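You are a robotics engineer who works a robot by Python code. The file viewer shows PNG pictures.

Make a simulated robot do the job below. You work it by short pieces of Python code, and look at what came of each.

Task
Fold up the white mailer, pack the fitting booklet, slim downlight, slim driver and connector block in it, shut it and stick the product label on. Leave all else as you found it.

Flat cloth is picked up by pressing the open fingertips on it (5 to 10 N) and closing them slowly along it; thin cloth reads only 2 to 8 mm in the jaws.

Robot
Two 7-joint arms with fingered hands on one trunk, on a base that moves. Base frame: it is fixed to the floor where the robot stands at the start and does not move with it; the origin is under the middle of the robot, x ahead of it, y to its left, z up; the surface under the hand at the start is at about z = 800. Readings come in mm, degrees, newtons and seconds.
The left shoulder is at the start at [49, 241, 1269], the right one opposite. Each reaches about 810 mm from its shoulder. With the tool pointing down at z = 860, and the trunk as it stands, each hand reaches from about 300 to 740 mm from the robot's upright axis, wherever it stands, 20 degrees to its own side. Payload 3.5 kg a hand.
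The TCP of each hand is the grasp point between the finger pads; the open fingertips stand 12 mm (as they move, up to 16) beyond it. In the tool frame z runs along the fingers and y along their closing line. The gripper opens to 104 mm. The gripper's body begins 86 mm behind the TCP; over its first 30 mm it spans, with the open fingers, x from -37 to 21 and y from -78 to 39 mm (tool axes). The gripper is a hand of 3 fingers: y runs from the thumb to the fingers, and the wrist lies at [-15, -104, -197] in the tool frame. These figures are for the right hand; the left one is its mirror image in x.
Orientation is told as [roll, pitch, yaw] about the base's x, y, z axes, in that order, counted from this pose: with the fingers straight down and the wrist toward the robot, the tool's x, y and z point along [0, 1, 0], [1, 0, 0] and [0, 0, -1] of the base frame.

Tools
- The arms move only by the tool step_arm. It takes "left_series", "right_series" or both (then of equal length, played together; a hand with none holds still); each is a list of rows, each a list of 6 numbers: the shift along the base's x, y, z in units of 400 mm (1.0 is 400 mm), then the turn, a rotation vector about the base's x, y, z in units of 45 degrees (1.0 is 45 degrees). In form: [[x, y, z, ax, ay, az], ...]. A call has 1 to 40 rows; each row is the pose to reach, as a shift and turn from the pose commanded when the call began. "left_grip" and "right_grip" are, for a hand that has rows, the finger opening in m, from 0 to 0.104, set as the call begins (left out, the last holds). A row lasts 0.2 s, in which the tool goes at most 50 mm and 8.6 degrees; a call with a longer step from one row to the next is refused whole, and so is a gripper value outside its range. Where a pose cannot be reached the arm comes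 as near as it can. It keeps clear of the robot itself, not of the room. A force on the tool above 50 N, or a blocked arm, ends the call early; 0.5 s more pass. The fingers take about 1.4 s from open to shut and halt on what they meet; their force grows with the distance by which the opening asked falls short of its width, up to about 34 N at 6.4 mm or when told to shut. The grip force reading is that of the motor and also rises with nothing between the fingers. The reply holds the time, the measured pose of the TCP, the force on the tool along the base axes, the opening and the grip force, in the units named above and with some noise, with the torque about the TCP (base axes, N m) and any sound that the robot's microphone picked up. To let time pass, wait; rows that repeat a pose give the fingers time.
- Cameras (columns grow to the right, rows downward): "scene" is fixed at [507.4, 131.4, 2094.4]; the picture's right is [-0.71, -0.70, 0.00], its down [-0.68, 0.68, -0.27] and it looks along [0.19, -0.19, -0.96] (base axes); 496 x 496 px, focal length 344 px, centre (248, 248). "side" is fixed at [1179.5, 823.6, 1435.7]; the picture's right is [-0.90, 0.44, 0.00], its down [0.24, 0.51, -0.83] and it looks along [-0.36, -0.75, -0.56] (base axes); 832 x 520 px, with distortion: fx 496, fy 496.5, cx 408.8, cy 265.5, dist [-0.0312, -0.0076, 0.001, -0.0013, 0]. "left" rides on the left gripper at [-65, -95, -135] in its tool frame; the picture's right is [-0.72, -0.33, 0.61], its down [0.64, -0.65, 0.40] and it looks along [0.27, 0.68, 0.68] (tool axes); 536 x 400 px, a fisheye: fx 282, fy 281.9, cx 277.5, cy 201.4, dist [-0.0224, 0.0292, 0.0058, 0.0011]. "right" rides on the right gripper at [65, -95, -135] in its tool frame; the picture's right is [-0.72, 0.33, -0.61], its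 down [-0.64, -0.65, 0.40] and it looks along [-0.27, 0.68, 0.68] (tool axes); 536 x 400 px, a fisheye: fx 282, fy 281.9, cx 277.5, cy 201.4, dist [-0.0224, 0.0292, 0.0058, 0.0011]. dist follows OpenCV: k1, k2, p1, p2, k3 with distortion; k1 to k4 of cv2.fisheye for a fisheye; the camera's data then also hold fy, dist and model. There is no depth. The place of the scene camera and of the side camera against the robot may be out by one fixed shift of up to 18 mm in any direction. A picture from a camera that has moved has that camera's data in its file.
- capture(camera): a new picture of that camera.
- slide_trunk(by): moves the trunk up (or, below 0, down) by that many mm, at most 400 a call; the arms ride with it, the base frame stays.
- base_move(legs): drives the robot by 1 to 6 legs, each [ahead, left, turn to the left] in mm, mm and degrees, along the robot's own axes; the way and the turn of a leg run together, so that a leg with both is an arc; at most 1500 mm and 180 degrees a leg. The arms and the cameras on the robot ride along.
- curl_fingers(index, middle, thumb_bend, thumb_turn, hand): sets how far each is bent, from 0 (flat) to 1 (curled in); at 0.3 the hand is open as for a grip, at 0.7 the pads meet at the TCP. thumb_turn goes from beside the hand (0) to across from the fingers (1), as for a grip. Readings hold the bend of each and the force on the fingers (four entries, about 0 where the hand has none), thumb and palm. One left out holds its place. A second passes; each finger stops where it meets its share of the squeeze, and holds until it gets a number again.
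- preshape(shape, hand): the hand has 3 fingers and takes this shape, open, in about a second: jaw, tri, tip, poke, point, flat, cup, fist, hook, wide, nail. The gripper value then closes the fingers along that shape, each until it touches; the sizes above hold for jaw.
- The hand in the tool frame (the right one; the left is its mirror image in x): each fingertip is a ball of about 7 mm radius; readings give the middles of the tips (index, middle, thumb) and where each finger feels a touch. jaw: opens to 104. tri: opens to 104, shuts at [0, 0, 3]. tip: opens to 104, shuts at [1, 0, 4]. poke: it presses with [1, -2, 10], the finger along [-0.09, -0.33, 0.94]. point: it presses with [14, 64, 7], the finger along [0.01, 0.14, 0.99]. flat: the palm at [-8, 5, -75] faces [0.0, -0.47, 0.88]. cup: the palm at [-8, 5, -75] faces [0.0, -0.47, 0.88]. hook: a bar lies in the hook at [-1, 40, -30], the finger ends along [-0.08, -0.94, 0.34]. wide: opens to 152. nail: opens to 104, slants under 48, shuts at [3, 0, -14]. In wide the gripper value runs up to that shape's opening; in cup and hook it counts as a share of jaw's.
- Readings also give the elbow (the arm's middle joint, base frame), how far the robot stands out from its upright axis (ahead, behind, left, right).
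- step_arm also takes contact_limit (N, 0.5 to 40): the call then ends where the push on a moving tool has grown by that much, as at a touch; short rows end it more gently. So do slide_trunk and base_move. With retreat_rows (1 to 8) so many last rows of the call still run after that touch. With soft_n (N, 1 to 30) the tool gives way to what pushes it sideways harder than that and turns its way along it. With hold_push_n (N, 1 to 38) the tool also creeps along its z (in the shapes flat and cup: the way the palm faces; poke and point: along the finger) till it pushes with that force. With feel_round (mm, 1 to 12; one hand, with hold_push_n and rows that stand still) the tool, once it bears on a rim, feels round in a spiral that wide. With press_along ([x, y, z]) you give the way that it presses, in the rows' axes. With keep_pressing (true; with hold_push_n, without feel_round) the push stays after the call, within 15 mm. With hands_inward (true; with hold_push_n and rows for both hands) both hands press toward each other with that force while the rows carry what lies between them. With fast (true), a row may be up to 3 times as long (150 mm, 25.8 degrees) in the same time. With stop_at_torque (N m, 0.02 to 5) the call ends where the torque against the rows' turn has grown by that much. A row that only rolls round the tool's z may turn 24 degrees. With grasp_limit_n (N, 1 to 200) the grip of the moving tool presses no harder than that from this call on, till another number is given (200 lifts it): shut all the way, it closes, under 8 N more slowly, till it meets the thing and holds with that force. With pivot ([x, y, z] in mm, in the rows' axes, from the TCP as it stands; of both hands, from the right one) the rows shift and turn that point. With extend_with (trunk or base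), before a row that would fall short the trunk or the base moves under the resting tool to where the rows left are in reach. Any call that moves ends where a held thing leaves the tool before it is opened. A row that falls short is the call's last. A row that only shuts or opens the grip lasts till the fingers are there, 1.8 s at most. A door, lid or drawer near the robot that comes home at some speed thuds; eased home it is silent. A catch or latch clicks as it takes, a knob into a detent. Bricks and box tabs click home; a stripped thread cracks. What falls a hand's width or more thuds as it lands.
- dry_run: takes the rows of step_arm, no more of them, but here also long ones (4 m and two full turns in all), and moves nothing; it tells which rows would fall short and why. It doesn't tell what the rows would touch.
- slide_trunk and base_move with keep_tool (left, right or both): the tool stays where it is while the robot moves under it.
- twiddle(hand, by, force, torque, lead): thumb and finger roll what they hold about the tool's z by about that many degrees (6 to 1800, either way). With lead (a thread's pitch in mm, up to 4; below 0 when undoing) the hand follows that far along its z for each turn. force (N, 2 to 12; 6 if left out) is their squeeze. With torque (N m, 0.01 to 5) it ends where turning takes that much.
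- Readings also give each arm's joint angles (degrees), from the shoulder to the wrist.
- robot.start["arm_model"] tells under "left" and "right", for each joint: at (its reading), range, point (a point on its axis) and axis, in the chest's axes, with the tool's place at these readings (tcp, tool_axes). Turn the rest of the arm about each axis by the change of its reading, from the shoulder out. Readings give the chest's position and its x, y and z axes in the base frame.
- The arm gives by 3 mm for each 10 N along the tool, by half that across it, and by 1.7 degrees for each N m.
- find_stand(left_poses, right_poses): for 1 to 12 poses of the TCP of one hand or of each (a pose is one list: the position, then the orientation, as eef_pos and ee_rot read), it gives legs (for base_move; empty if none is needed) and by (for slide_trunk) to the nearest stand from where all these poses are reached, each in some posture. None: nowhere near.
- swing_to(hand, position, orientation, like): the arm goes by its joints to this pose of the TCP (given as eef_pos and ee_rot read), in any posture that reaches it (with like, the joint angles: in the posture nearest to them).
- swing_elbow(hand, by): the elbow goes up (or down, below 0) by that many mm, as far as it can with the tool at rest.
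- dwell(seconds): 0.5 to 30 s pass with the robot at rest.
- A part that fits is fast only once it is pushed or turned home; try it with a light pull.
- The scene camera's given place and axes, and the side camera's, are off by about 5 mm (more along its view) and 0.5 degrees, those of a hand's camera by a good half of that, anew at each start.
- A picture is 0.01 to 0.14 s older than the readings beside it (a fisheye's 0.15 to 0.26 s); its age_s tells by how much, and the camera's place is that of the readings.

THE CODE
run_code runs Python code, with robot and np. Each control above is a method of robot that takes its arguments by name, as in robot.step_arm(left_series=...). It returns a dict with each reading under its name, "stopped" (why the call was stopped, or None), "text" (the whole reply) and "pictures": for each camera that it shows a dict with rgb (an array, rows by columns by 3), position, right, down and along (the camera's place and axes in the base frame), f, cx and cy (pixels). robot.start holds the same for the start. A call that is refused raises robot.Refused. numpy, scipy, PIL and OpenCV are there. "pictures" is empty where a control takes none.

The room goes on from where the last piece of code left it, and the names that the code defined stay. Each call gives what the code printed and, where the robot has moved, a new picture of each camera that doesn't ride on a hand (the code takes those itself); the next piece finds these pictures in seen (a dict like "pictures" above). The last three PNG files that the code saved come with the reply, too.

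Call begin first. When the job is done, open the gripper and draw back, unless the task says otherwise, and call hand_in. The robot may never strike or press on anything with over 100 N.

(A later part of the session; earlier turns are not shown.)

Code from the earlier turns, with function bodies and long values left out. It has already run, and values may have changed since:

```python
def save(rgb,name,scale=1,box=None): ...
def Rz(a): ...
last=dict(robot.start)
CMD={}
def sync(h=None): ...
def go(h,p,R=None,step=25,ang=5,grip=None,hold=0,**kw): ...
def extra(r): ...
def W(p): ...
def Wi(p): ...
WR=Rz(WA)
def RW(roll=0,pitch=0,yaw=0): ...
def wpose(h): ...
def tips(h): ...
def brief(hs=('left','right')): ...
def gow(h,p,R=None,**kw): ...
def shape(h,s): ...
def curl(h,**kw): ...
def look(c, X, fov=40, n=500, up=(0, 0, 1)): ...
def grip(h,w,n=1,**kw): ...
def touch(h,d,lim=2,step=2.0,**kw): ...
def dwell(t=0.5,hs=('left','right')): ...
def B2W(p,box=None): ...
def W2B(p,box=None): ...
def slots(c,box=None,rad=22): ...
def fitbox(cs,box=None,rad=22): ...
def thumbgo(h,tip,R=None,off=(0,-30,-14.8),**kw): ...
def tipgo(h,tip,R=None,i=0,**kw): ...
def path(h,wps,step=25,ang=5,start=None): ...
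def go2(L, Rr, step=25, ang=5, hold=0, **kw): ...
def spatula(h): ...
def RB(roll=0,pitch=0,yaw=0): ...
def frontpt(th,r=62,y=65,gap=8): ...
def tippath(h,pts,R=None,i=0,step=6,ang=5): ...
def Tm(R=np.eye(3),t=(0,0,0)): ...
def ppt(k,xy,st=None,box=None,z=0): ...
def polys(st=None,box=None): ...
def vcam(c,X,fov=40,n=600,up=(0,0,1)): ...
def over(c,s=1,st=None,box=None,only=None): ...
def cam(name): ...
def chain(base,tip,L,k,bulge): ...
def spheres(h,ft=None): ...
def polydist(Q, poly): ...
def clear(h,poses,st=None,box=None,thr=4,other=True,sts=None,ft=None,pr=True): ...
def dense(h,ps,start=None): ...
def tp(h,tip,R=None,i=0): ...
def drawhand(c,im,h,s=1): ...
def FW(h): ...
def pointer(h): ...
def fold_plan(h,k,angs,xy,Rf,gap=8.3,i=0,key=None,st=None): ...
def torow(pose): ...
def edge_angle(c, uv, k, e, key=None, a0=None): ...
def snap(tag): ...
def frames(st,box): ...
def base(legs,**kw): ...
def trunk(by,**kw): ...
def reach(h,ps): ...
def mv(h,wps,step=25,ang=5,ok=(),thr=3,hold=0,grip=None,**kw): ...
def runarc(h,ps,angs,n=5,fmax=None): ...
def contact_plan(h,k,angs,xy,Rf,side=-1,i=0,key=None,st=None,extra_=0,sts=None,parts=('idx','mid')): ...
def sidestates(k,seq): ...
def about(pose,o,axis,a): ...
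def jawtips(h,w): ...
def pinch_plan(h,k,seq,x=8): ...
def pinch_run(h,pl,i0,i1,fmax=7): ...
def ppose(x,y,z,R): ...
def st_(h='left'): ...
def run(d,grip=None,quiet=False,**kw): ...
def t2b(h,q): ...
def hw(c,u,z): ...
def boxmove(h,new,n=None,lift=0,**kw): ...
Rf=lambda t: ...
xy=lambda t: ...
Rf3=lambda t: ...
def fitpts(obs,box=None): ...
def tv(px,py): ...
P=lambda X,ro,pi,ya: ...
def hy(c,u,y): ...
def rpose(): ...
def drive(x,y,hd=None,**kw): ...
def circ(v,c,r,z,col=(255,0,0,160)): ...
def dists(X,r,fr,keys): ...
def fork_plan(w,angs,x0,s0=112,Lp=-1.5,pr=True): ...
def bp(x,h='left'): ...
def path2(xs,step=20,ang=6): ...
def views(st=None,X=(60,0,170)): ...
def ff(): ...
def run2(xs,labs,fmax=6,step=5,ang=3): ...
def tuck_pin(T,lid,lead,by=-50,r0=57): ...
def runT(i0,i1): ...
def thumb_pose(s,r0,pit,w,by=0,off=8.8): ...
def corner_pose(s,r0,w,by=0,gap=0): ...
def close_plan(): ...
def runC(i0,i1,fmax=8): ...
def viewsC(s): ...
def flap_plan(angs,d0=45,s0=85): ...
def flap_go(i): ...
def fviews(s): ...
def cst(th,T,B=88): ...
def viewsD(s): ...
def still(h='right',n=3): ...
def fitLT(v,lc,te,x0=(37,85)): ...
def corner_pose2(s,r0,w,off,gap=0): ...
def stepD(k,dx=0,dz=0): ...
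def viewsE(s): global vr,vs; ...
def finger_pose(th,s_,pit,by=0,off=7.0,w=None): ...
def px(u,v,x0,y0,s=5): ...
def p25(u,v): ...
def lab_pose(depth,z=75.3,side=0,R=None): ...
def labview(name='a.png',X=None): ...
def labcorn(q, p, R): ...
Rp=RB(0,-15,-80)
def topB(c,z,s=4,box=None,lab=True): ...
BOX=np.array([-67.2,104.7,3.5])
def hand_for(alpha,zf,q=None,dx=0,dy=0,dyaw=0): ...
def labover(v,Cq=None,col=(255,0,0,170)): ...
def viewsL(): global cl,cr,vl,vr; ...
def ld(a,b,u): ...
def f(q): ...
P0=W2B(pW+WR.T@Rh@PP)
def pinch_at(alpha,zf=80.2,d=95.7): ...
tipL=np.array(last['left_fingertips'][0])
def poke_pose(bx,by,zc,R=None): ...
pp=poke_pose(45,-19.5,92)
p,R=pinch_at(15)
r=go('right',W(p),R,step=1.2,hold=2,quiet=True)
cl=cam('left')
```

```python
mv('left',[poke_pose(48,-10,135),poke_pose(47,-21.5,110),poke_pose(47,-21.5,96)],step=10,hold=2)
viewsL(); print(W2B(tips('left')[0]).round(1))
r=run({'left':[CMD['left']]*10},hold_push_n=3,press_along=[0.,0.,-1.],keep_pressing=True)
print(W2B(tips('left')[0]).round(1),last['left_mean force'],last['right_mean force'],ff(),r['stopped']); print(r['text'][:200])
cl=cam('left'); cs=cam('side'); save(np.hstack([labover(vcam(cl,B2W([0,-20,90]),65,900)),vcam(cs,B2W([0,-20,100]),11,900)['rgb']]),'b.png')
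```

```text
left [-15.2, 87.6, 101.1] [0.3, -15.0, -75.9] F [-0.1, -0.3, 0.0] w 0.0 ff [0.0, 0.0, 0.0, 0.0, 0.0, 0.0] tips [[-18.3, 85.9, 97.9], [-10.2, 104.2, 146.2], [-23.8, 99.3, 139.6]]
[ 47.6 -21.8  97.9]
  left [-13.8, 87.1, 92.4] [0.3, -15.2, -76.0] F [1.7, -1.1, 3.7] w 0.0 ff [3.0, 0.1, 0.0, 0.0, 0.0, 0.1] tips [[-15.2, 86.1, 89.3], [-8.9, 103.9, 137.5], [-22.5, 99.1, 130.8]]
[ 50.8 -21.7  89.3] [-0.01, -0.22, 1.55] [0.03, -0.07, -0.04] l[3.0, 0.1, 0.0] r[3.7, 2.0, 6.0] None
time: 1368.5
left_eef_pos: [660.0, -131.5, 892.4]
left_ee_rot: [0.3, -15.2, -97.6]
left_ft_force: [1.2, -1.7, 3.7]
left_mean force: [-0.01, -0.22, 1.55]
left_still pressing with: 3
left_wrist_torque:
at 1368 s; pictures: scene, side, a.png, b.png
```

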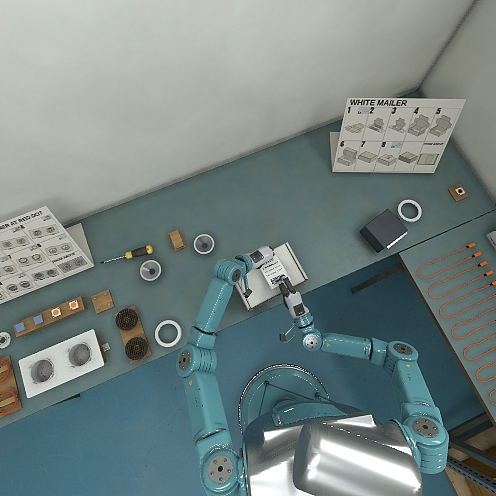

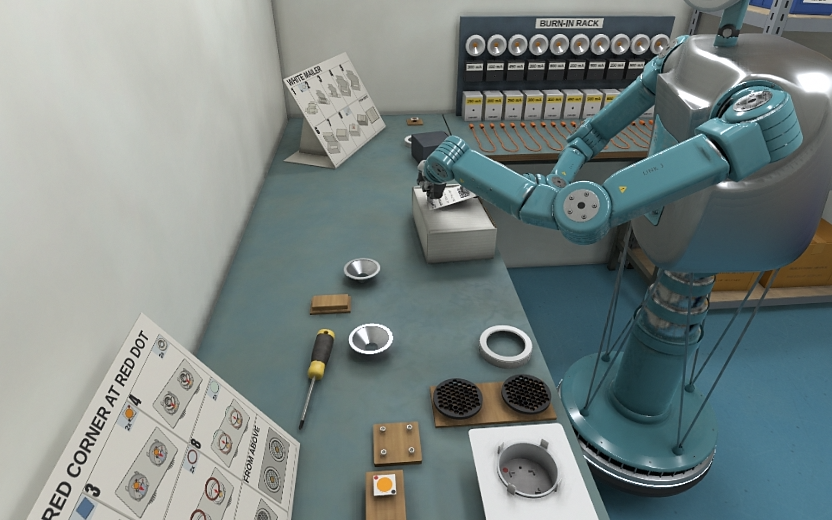

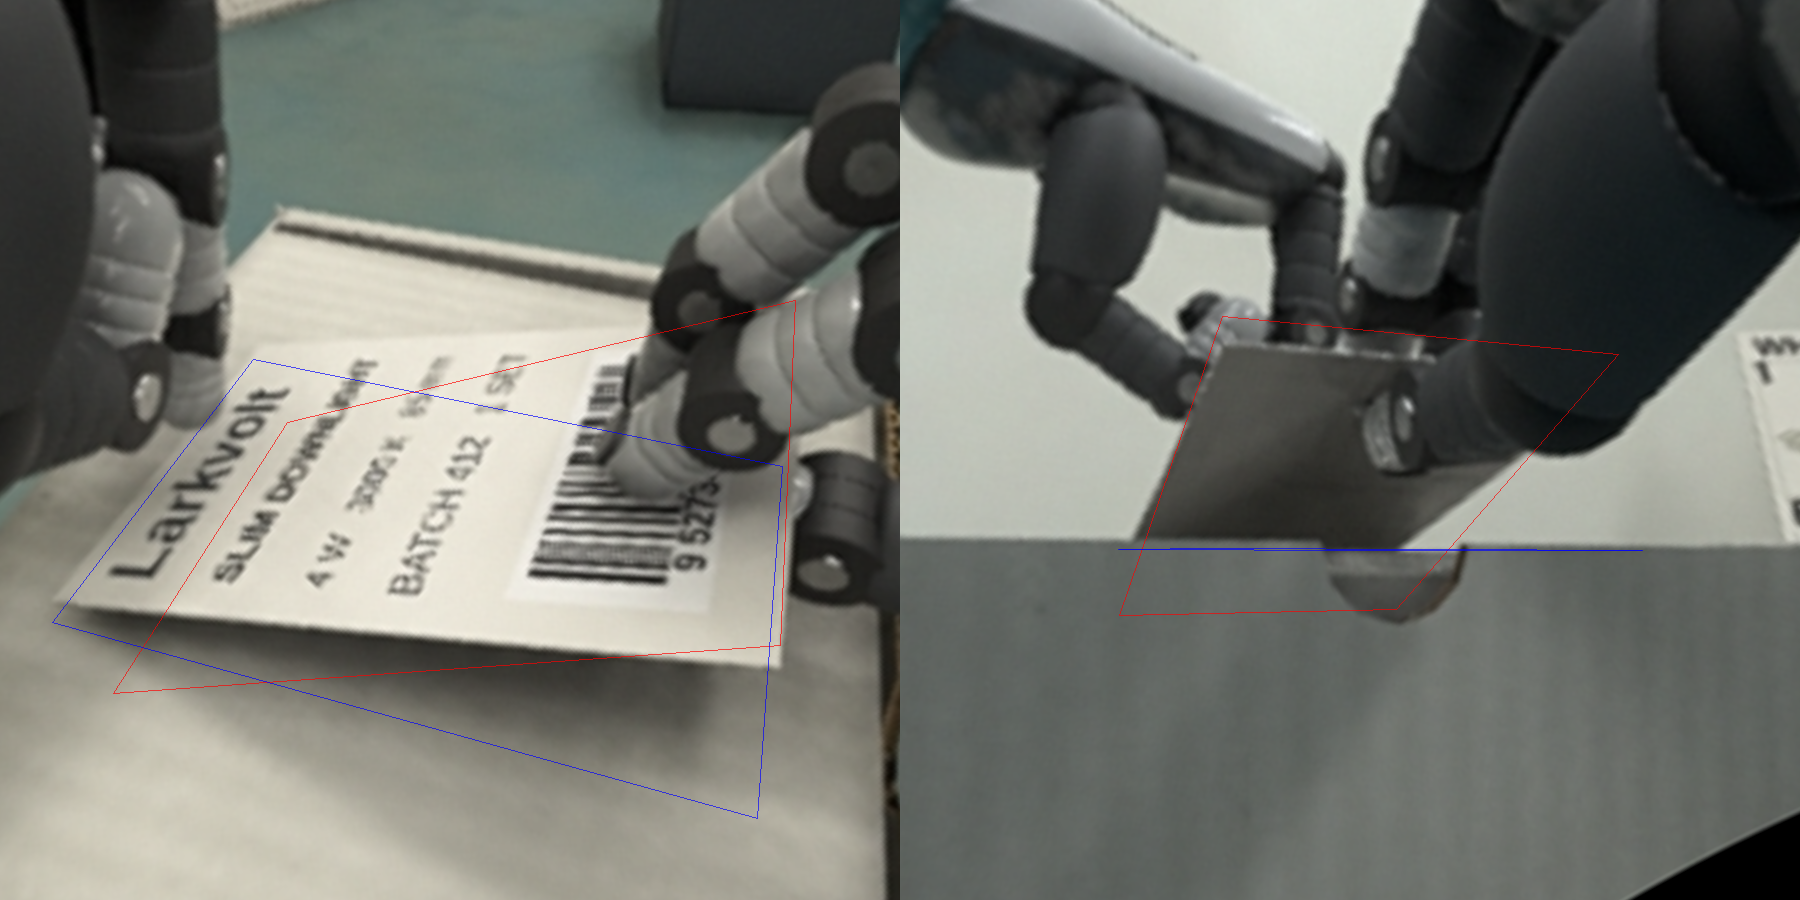

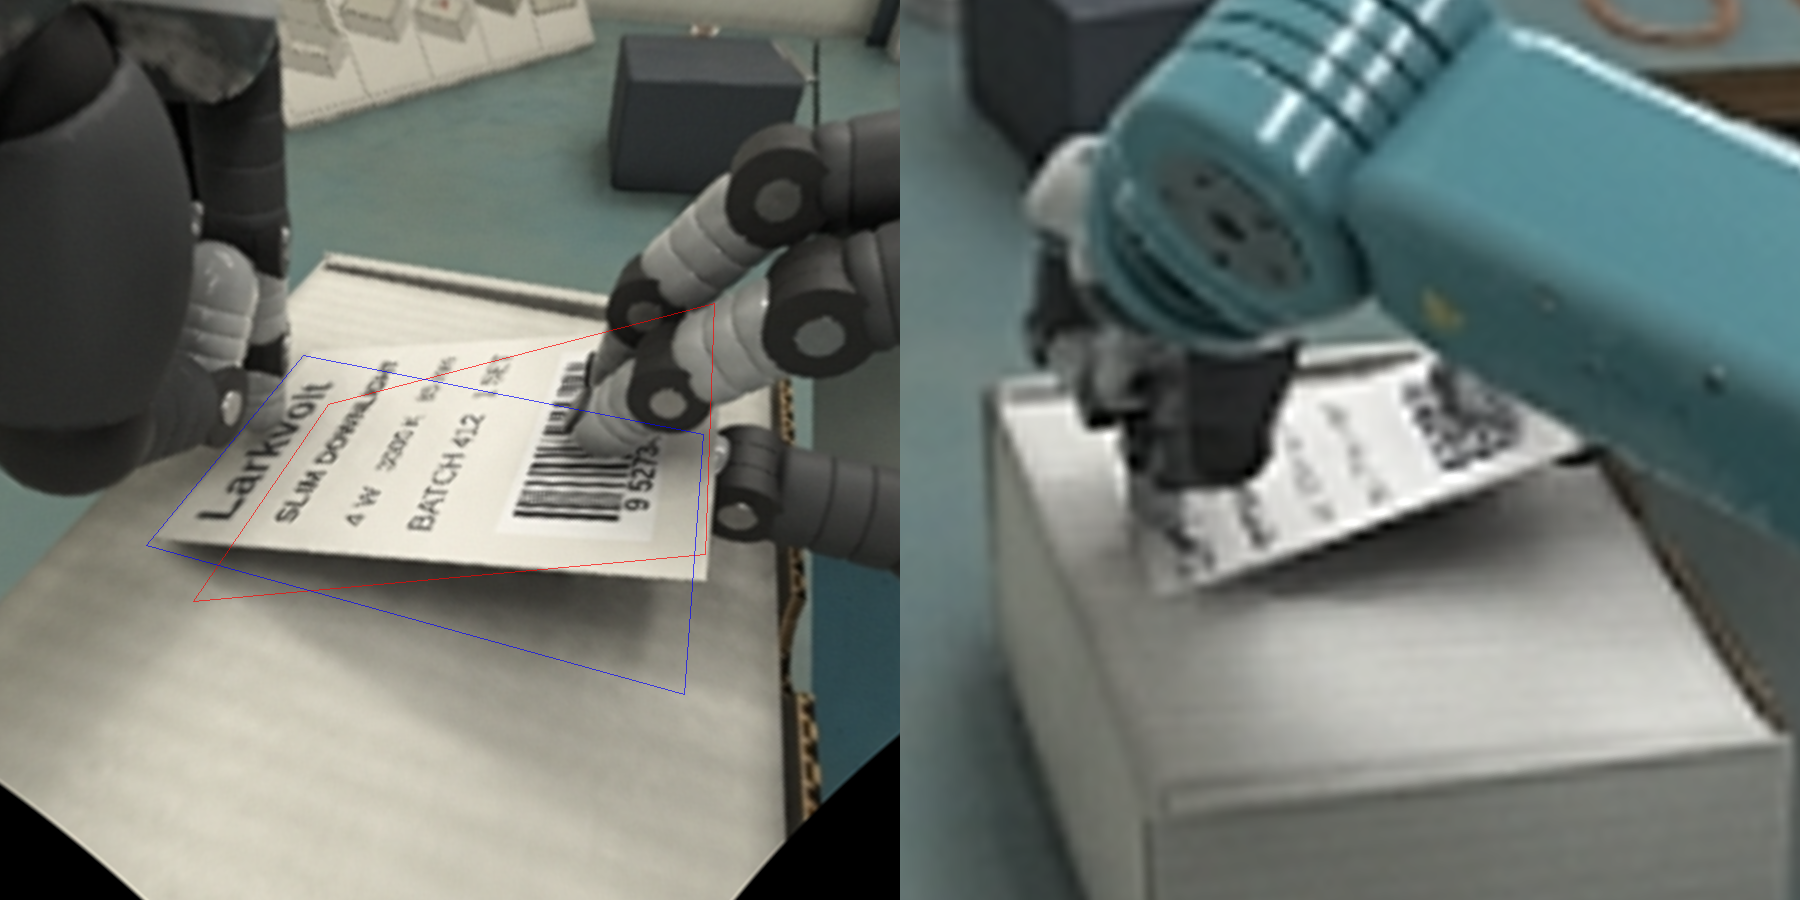

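```python
r=grip('right',10,4); sync('right'); print(FW('right'),ff(),r['stopped'],[W2B(t).round(1) for t in tips('right')], last.get('left_still pressing with'))
cl=cam('left'); a=vcam(cl,B2W([0,-20,90]),65,900)['rgb']
p,R=CMD['right']; back=WR@Rz(BOX[2])@np.array([-1.,0,0])
r=go('right',p+back*8,R,step=2,hold=1,quiet=True); print(FW('right'),ff(),r['stopped'],[W2B(t).round(1) for t in tips('right')], last.get('left_still pressing with'))
cl=cam('left'); save(np.hstack([a,vcam(cl,B2W([0,-20,90]),65,900)['rgb']]),'a.png'); save(topB(cl,81,5),'b.png')
```

```text
[-1.1 -0.3  0.3] l[1.9, 0.0, 0.0] r[0.0, 0.0, 0.1] None [array([-31.5, -15.4, 115.1]), array([-33.9, -31.3, 114.4]), array([-41.2, -18.9,  94.7])] 3
[ 0.4 -0.2 -0.8] l[2.6, 0.1, 0.0] r[0.0, 0.0, 0.2] None [array([-39.4, -15.3, 115.5]), array([-41.8, -31.2, 114.9]), array([-49.9, -18.5,  96. ])] 3
at 1372 s; pictures: scene, side, a.png, b.png
```

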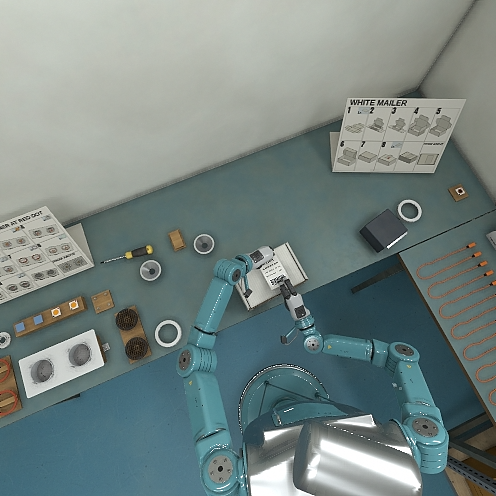

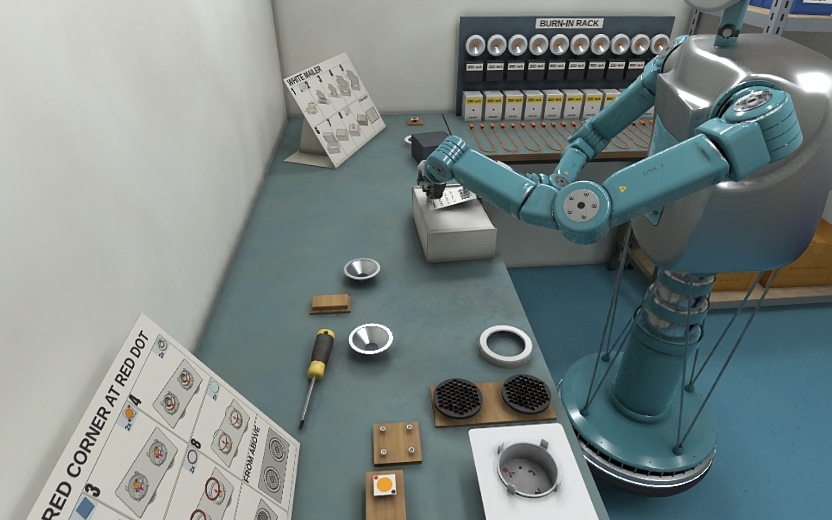

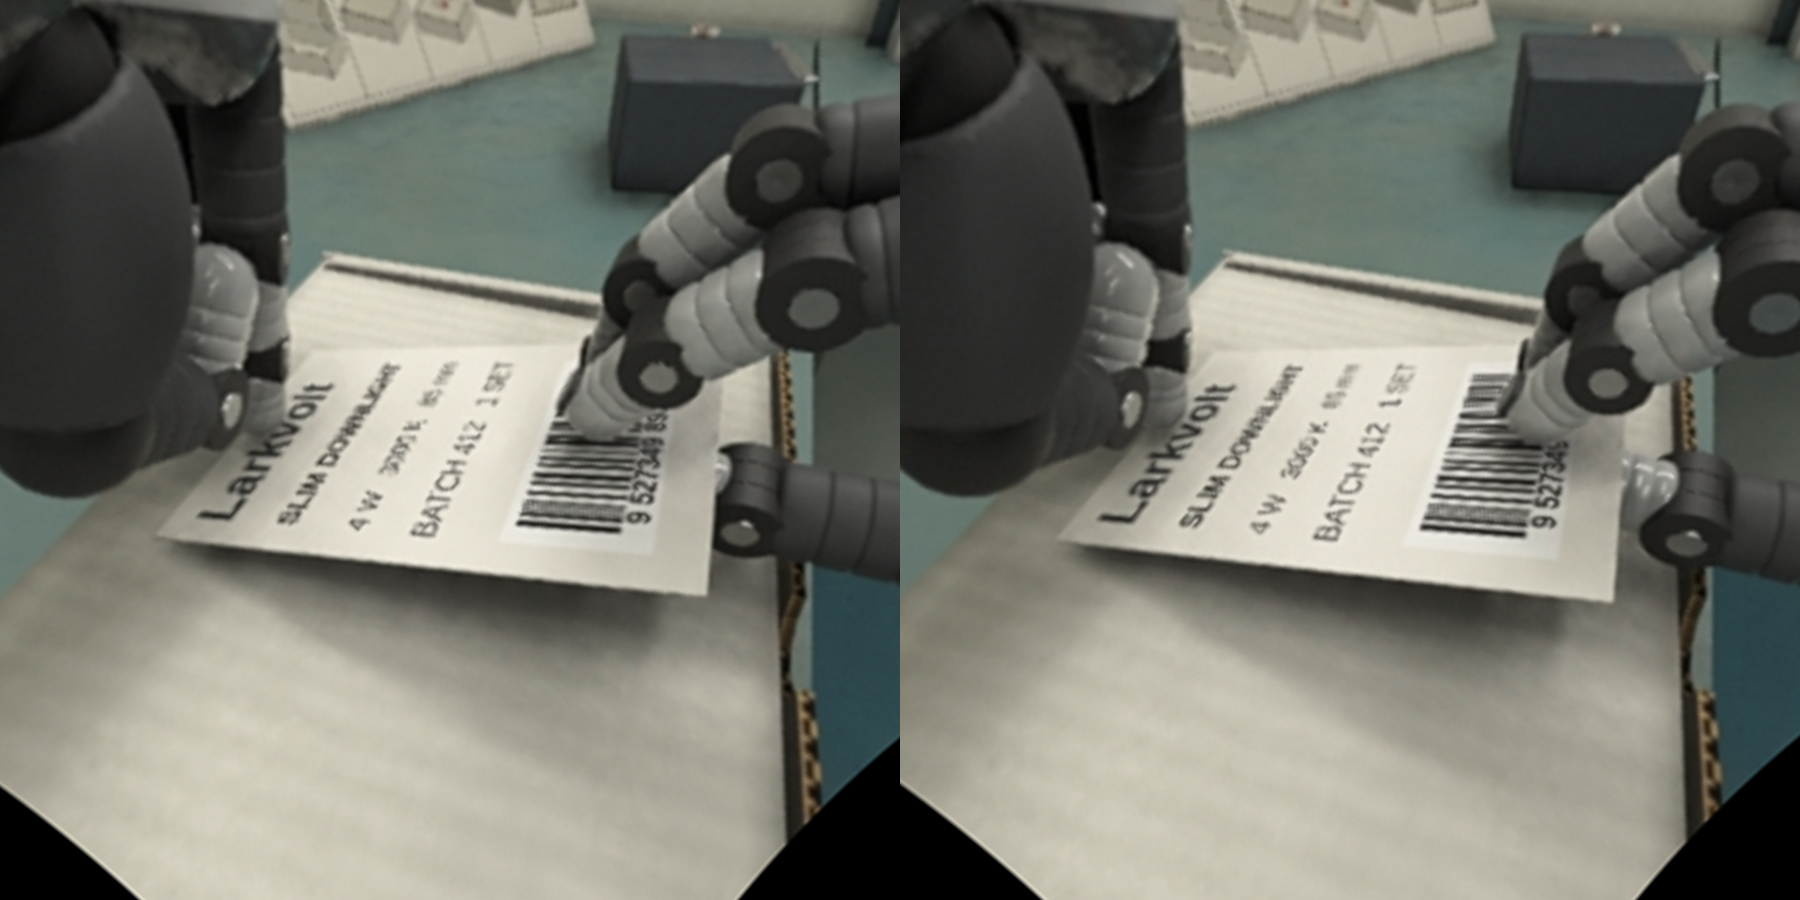

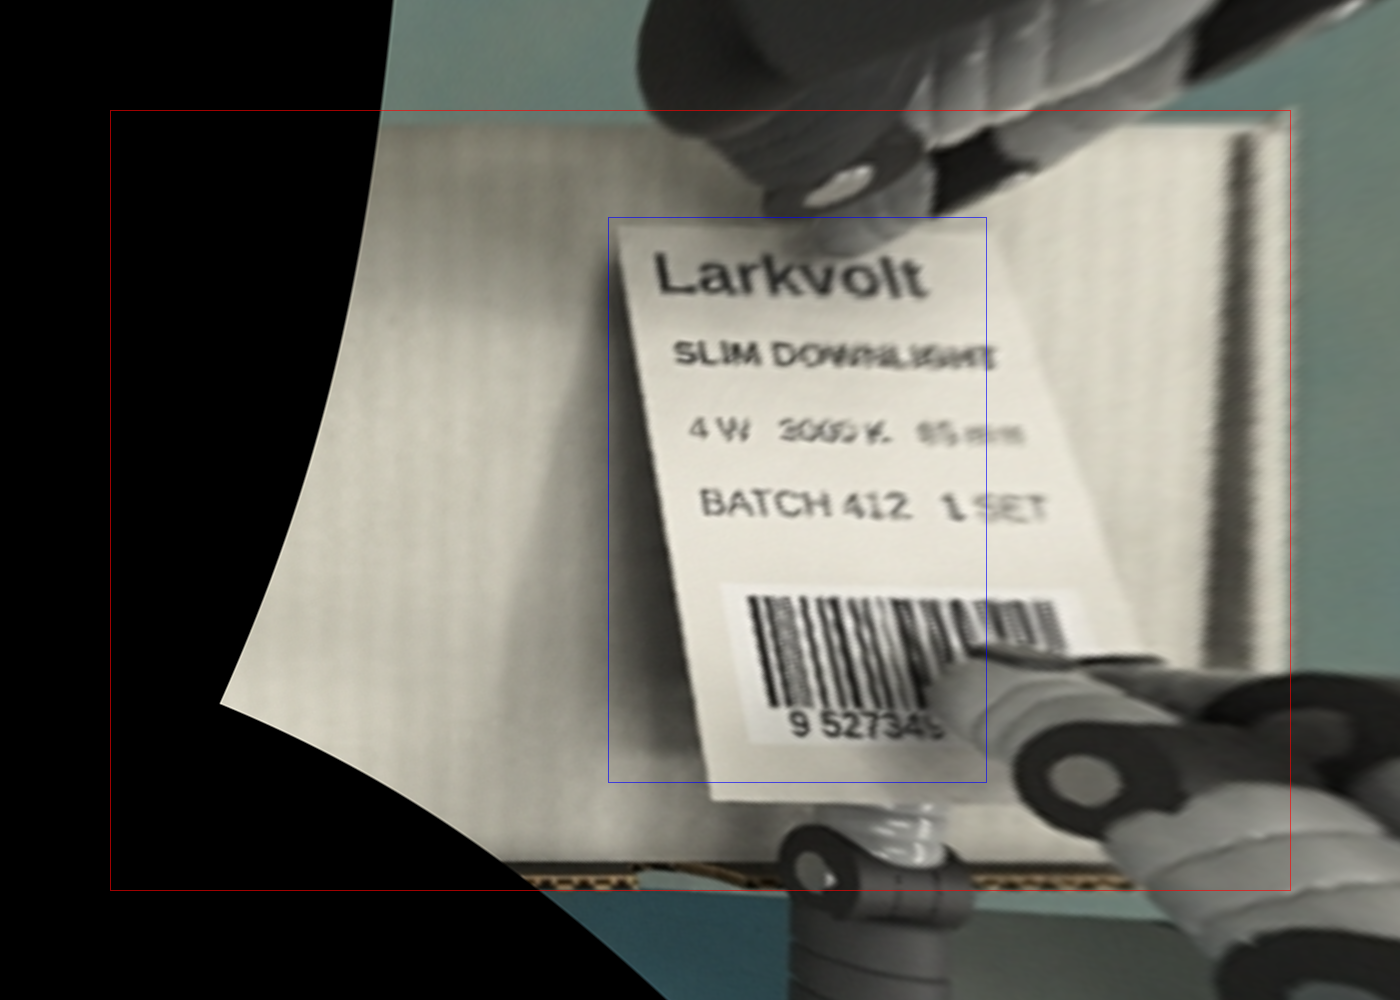

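```python
p,R=CMD['right']
r=go('right',p+back*22+[0,0,-1.5],R,step=1.5,hold=3,quiet=True); print(FW('right'),ff(),r['stopped'],[W2B(t).round(1) for t in tips('right')], last.get('left_still pressing with'),W2B(tips('left')[0]).round(1))
print([l for l in r['text'].split('\n') if 'sound' in l or 'heard' in l])
cl=cam('left'); save(topB(cl,80,5),'b.png')
```

```text
[-0.3 -0.8  0.6] l[3.0, 0.0, 0.0] r[0.0, 0.0, 0.0] None [array([-58.9, -15. , 115. ]), array([-59.5, -31.8, 114.7]), array([-69.1, -19.3,  92.1])] 3 [ 49.2 -22.4  87.9]
[]
at 1376 s; pictures: scene, side, b.png
```

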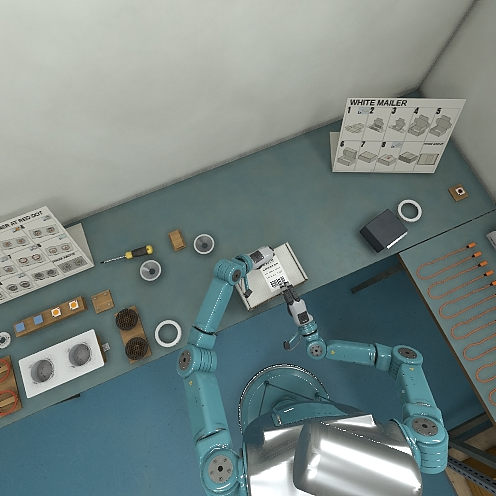

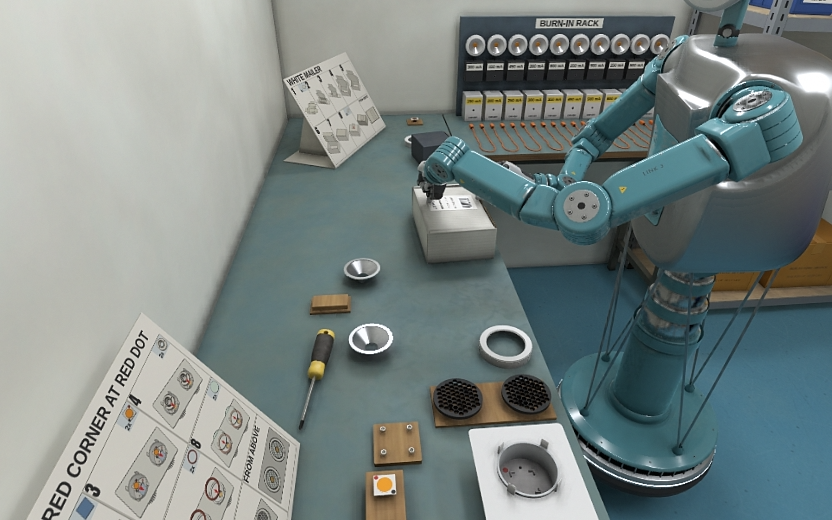

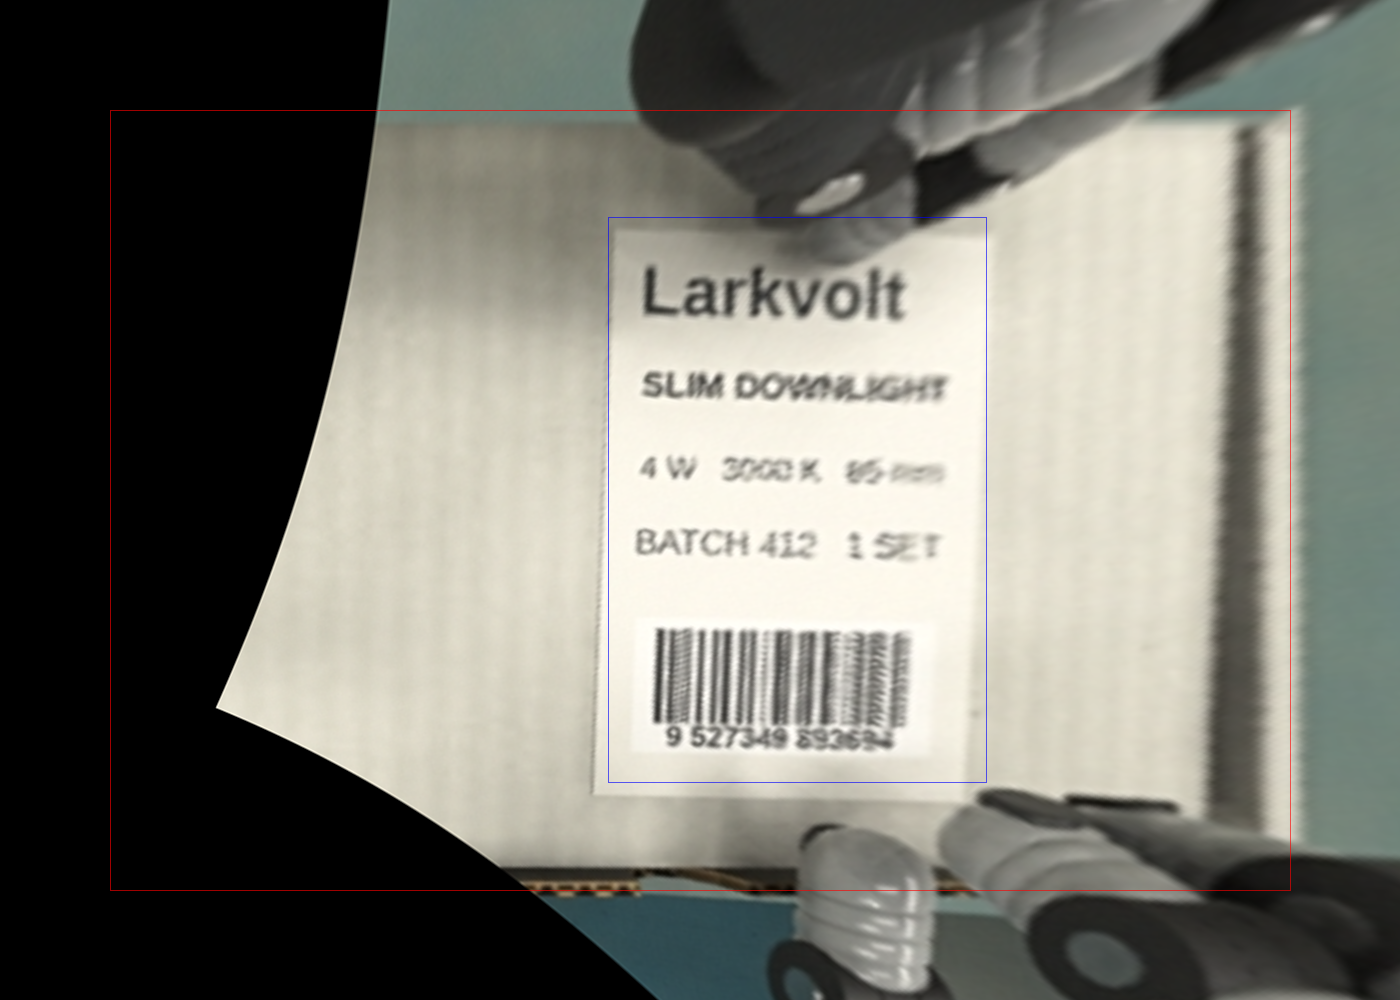

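```python
p,R=CMD['right']
r=go('right',p+back*30+[0,0,15],R,step=8,quiet=True)
mv('right',[(B2W([-110,-130,170]),RB(0,-45,10)),(B2W([-70,-200,200]),RB(0,-20,20))],step=20,grip=60)
def dab(bx,by,F=8,n=6):
    tipn=np.array([-3.0,0.0,3.3]); 
    pose=lambda z:(B2W([bx,by,z])-WR.T@Rp@tipn,Rp)
    sync('left'); p,R=CMD['left']
    ps=path('left',[(Wi(p)+[0,0,10],Rp),pose(98),pose(90.5)],10,3); run({'left':ps+[ps[-1]]},quiet=True)
    r=run({'left':[CMD['left']]*n},hold_push_n=F,press_along=[0.,0.,-1.],quiet=True)
    print((bx,by),W2B(tips('left')[0]).round(1),FW('left'),last['left_finger forces'][0],r['stopped'],[l for l in r['text'].split('\n') if 'sound' in l])
sync('left')
r=run({'left':[CMD['left']]*6},hold_push_n=8,press_along=[0.,0.,-1.],quiet=True); print(W2B(tips('left')[0]).round(1),FW('left'),ff(),r['stopped'])
dab(-2,-20,9,10)
cl=cam('left'); cr=cam('right'); save(np.hstack([topB(cl,79.5,3),topB(cr,79.5,3)]),'b.png')
```

```text
right [-124.4, -102.4, 201.3] [0.2, -20.4, 23.5] F [0.5, -0.7, -0.5] w 58.2 ff [0.0, 0.0, 0.0, 0.0, 0.0, 0.0] tips [[-93.7, -83.0, 210.6], [-86.8, -98.4, 210.4], [-155.7, -116.1, 185.0]]
[ 49.1 -24.9  86.7] [ 0.4 -0.9  7.5] l[7.9, 0.1, 0.0] r[0.0, 0.1, 0.0] None
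(-2, -20) [  1.4 -17.   85.1] [ 0.4 -0.   9.9] 10.5 None []
at 1387 s; pictures: scene, side, b.png
```

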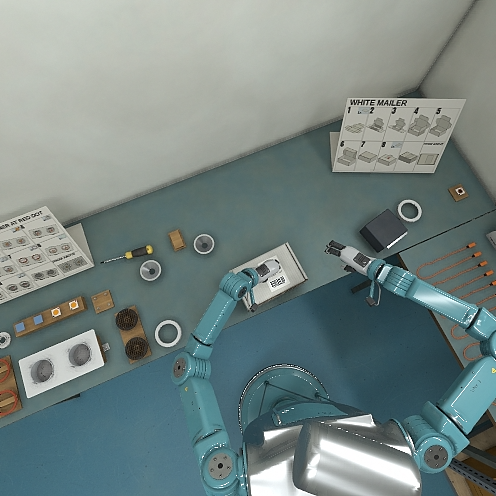

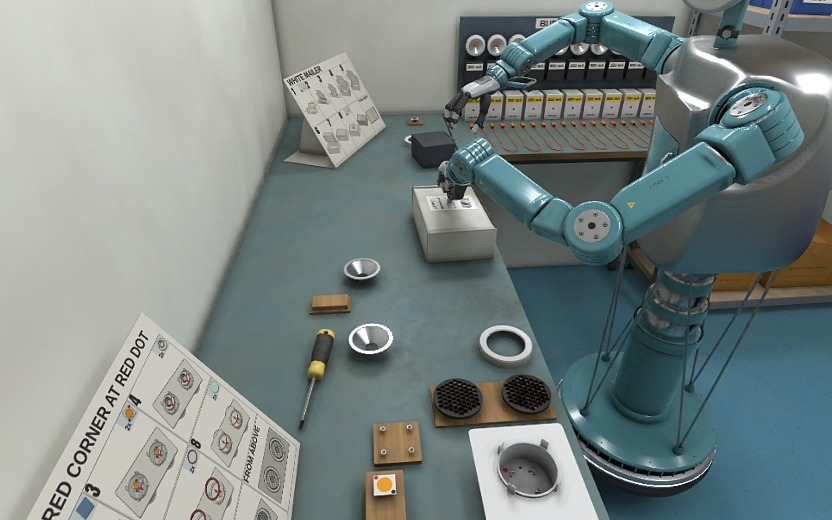

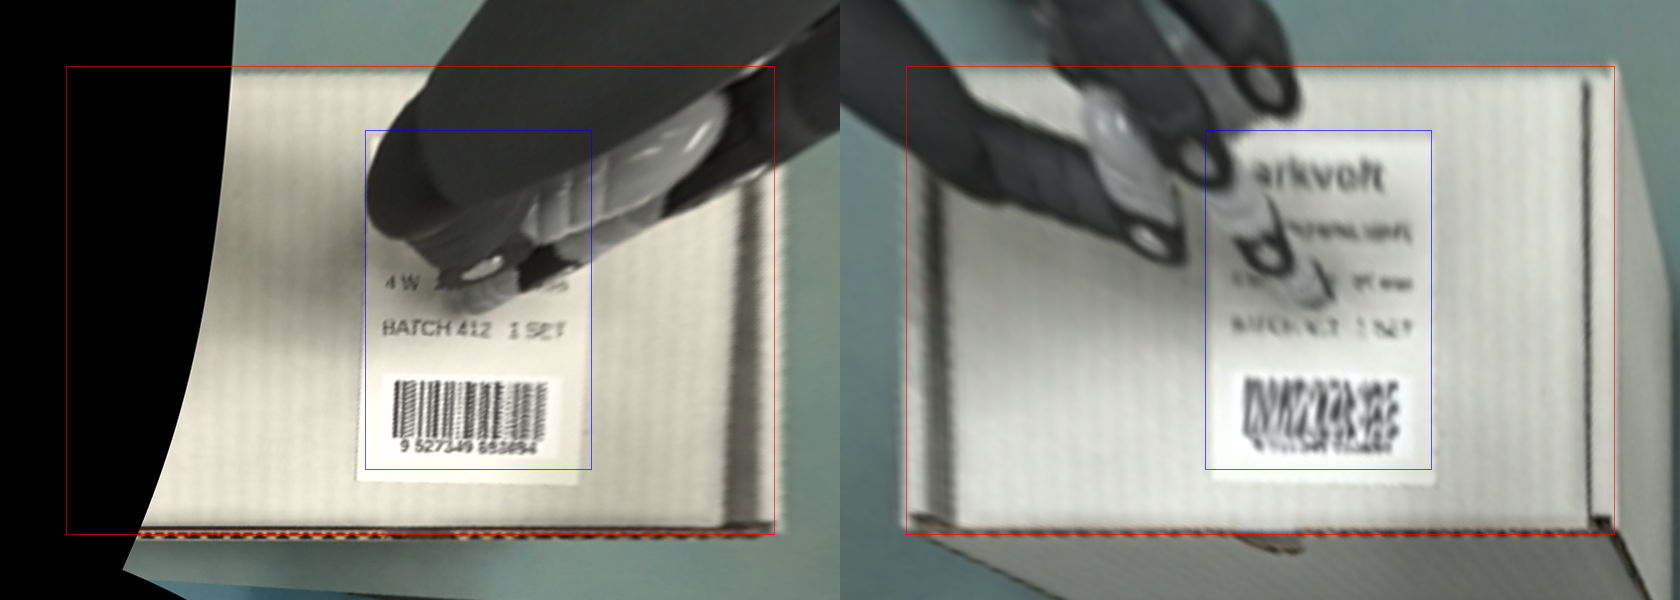

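```python
for bx,by in ((-48,-19),(-48,8),(-3,8),(43,7),(43,-48),(-3,-47),(-48,-46),(-25,-19),(20,-19)):
    dab(bx,by,8,7)
    if last['stopped']: break
sync('left'); p,R=CMD['left']
mv('left',[(Wi(p)+[0,0,25],Rp),(B2W([55,40,170]),Rp)],step=15,hold=3,ok=('L',))
cl=cam('left'); cr=cam('right'); L1=cl; save(topB(cl,78.5,5),'a.png'); save(np.hstack([topB(cl,78.5,3),topB(cr,78.5,3)]),'b.png')
```

```text
(-48, -19) [-50.2 -16.8  84. ] [-0.1  2.7  8.1] 8.1 None []
(-48, 8) [-46.1   7.2  83.4] [-0.2  2.4  7.2] 8.1 None []
(-3, 8) [-4.2  8.9 86. ] [-0.4 -0.6  8. ] 8.0 None []
(43, 7) [45.   6.9 87.2] [-0.7  1.8  8.3] 8.1 None []
(43, -48) [ 42.8 -45.7  86. ] [-0.9  2.5  8.9] 8.8 None []
(-3, -47) [ -0.8 -47.5  86.2] [-0.6  1.7  8.7] 9.2 None []
(-48, -46) [-48.7 -45.5  83.7] [-1.5  0.   9.7] 9.1 None []
(-25, -19) [-23.3 -16.1  86.3] [0.1 2.2 7.9] 8.0 None []
(20, -19) [ 20.1 -19.2  85.4] [-2.2  3.   8.8] 8.3 None []
  left [-16.3, 149.8, 163.6] [0.1, -14.6, -75.8] F [-0.0, 0.1, 0.1] w 0.0 ff [0.0, 0.0, 0.1, 0.0, 0.1, 0.1] tips [[-18.3, 147.5, 160.2], [-11.2, 166.1, 208.8], [-24.8, 161.3, 202.2]]
at 1422 s; pictures: scene, side, a.png, b.png
```

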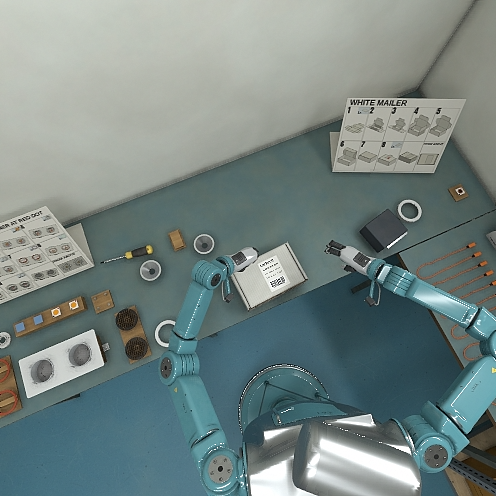

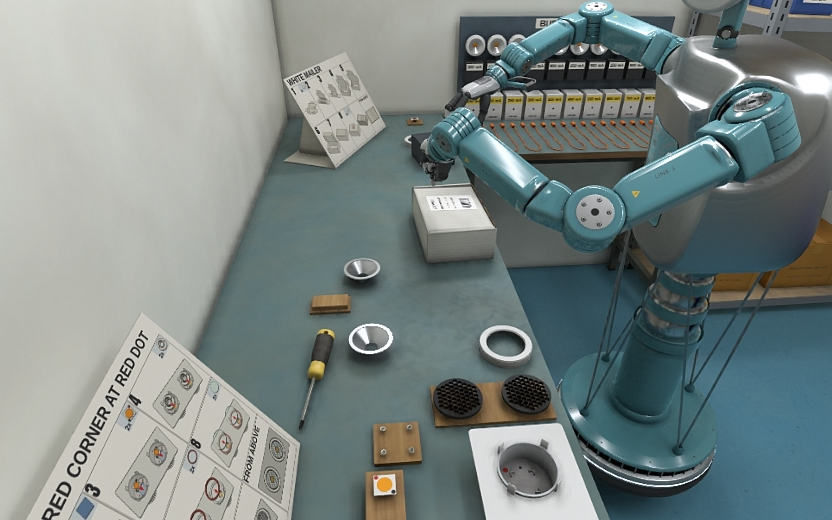

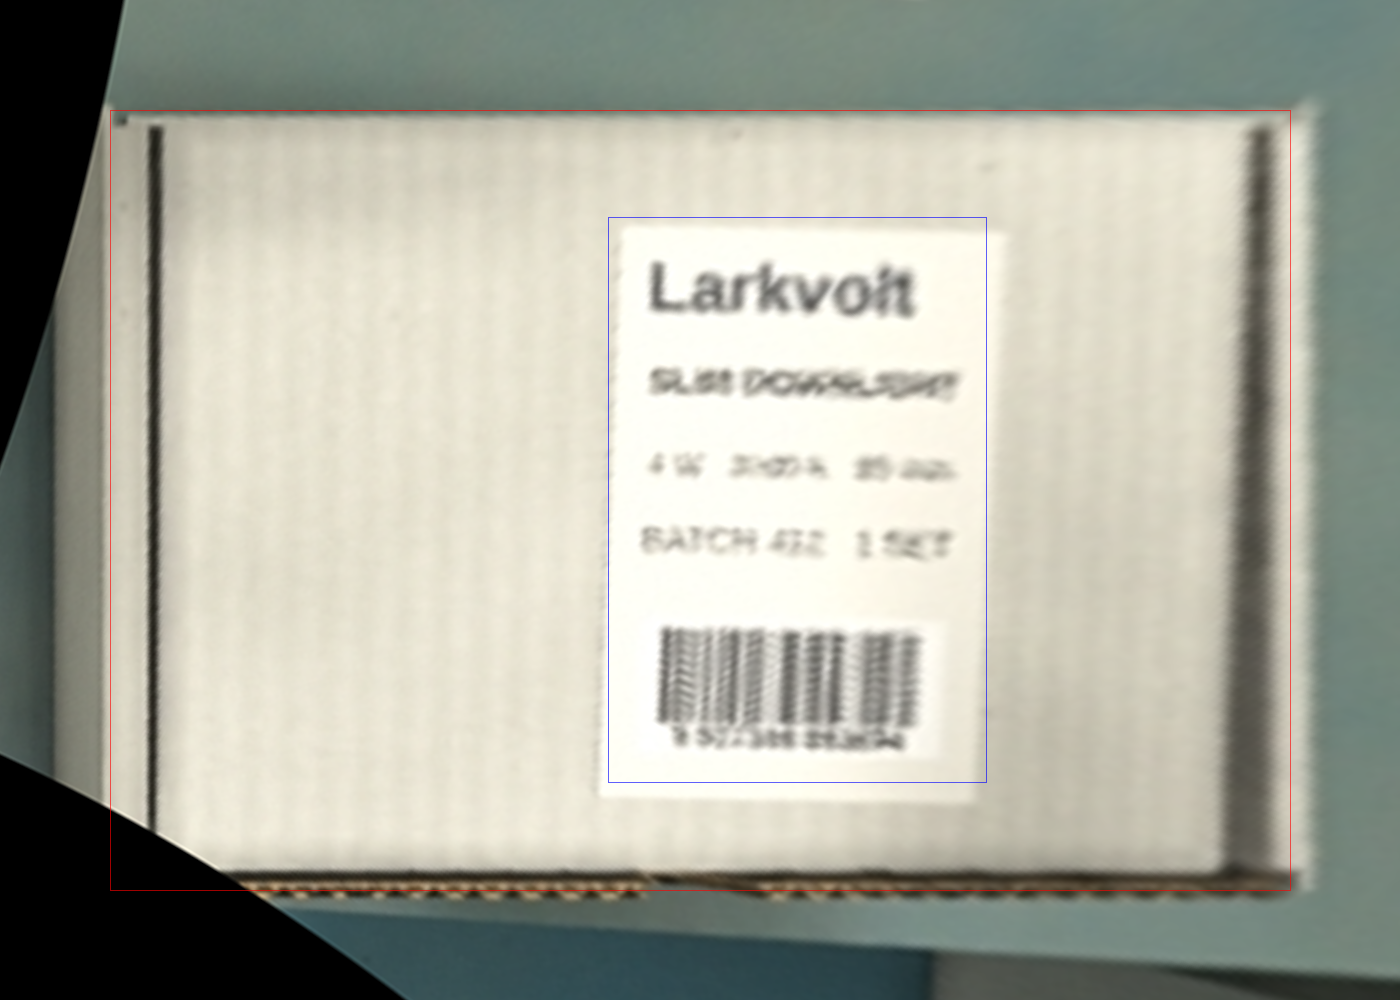

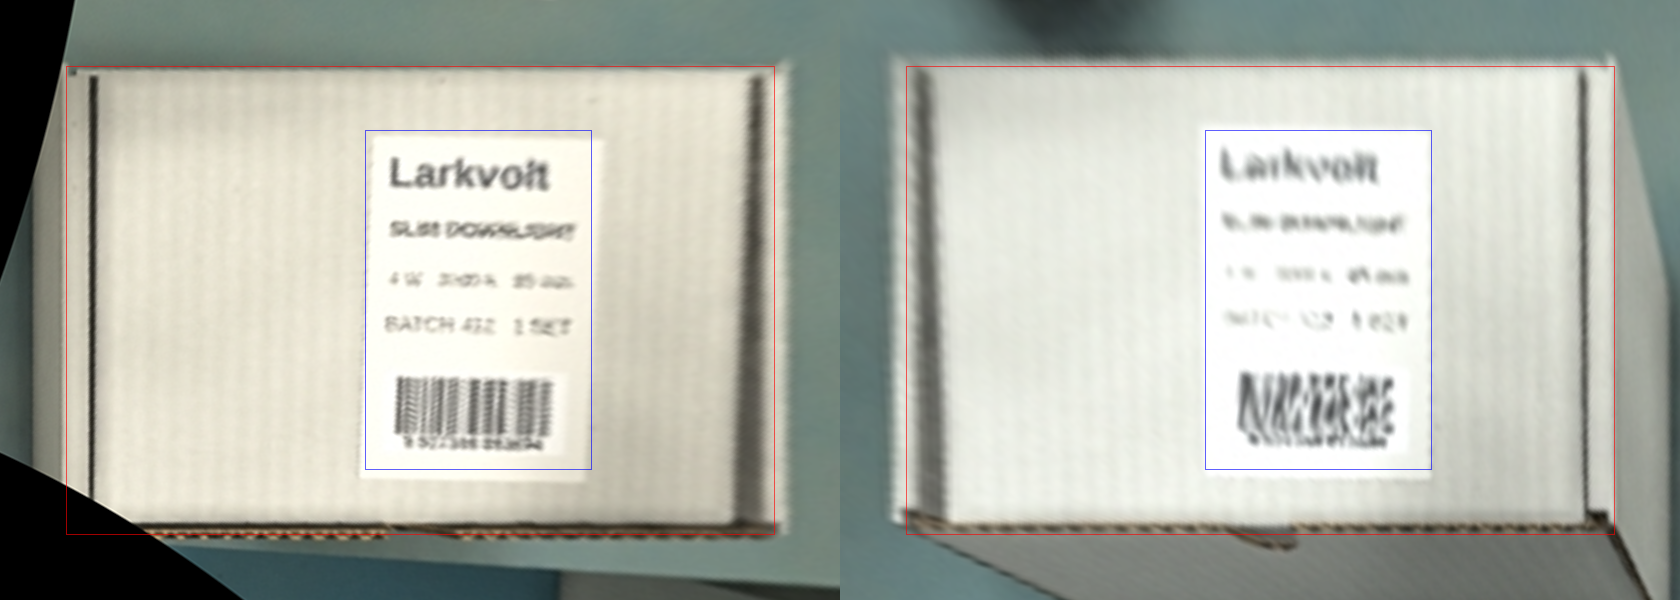

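```python
mv('left',[poke_pose(-3,-19,120)],step=15)
sync('left'); dab(-3,-19,2.5,6)
p,R=CMD['left']; fw=-back
r=run({'left':[(p+fw*k,R) for k in np.linspace(0.7,7,10)]+[(p+fw*7,R)]*2},hold_push_n=2.5,press_along=[0.,0.,-1.],quiet=True)
print(W2B(tips('left')[0]).round(1),FW('left'),last['left_mean force'],ff(),r['stopped'])
sync('left'); p,R=CMD['left']
mv('left',[(Wi(p)+[0,0,25],Rp),(B2W([55,40,170]),Rp)],step=15,hold=3,ok=('L',))
cl=cam('left'); save(np.hstack([topB(L1,78.5,3),topB(cl,78.5,3)]),'b.png')
```

```text
left [-66.4, 86.4, 119.3] [0.2, -14.6, -75.8] F [-0.0, 0.6, -0.7] w 0.0 ff [0.0, 0.0, 0.0, 0.1, 0.1, 0.0] tips [[-68.4, 84.1, 115.9], [-61.3, 102.7, 164.5], [-75.0, 97.9, 157.9]]
(-3, -19) [ -1.1 -17.3  86.1] [-0.   0.1  3.6] 3.5 None []
[  5.7 -17.3  86.3] [-0.4 -0.5  2.8] [-0.62, -0.27, 2.18] l[2.9, 0.1, 0.1] r[0.0, 0.0, 0.1] None
  left [-13.9, 149.9, 168.1] [-0.3, -15.0, -76.1] F [0.4, -1.0, 0.1] w 0.0 ff [0.0, 0.0, 0.1, 0.0, 0.1, 0.1] tips [[-15.4, 149.0, 165.4], [-8.4, 166.6, 213.1], [-22.1, 161.8, 206.6]]
at 1433 s; pictures: scene, side, b.png
```

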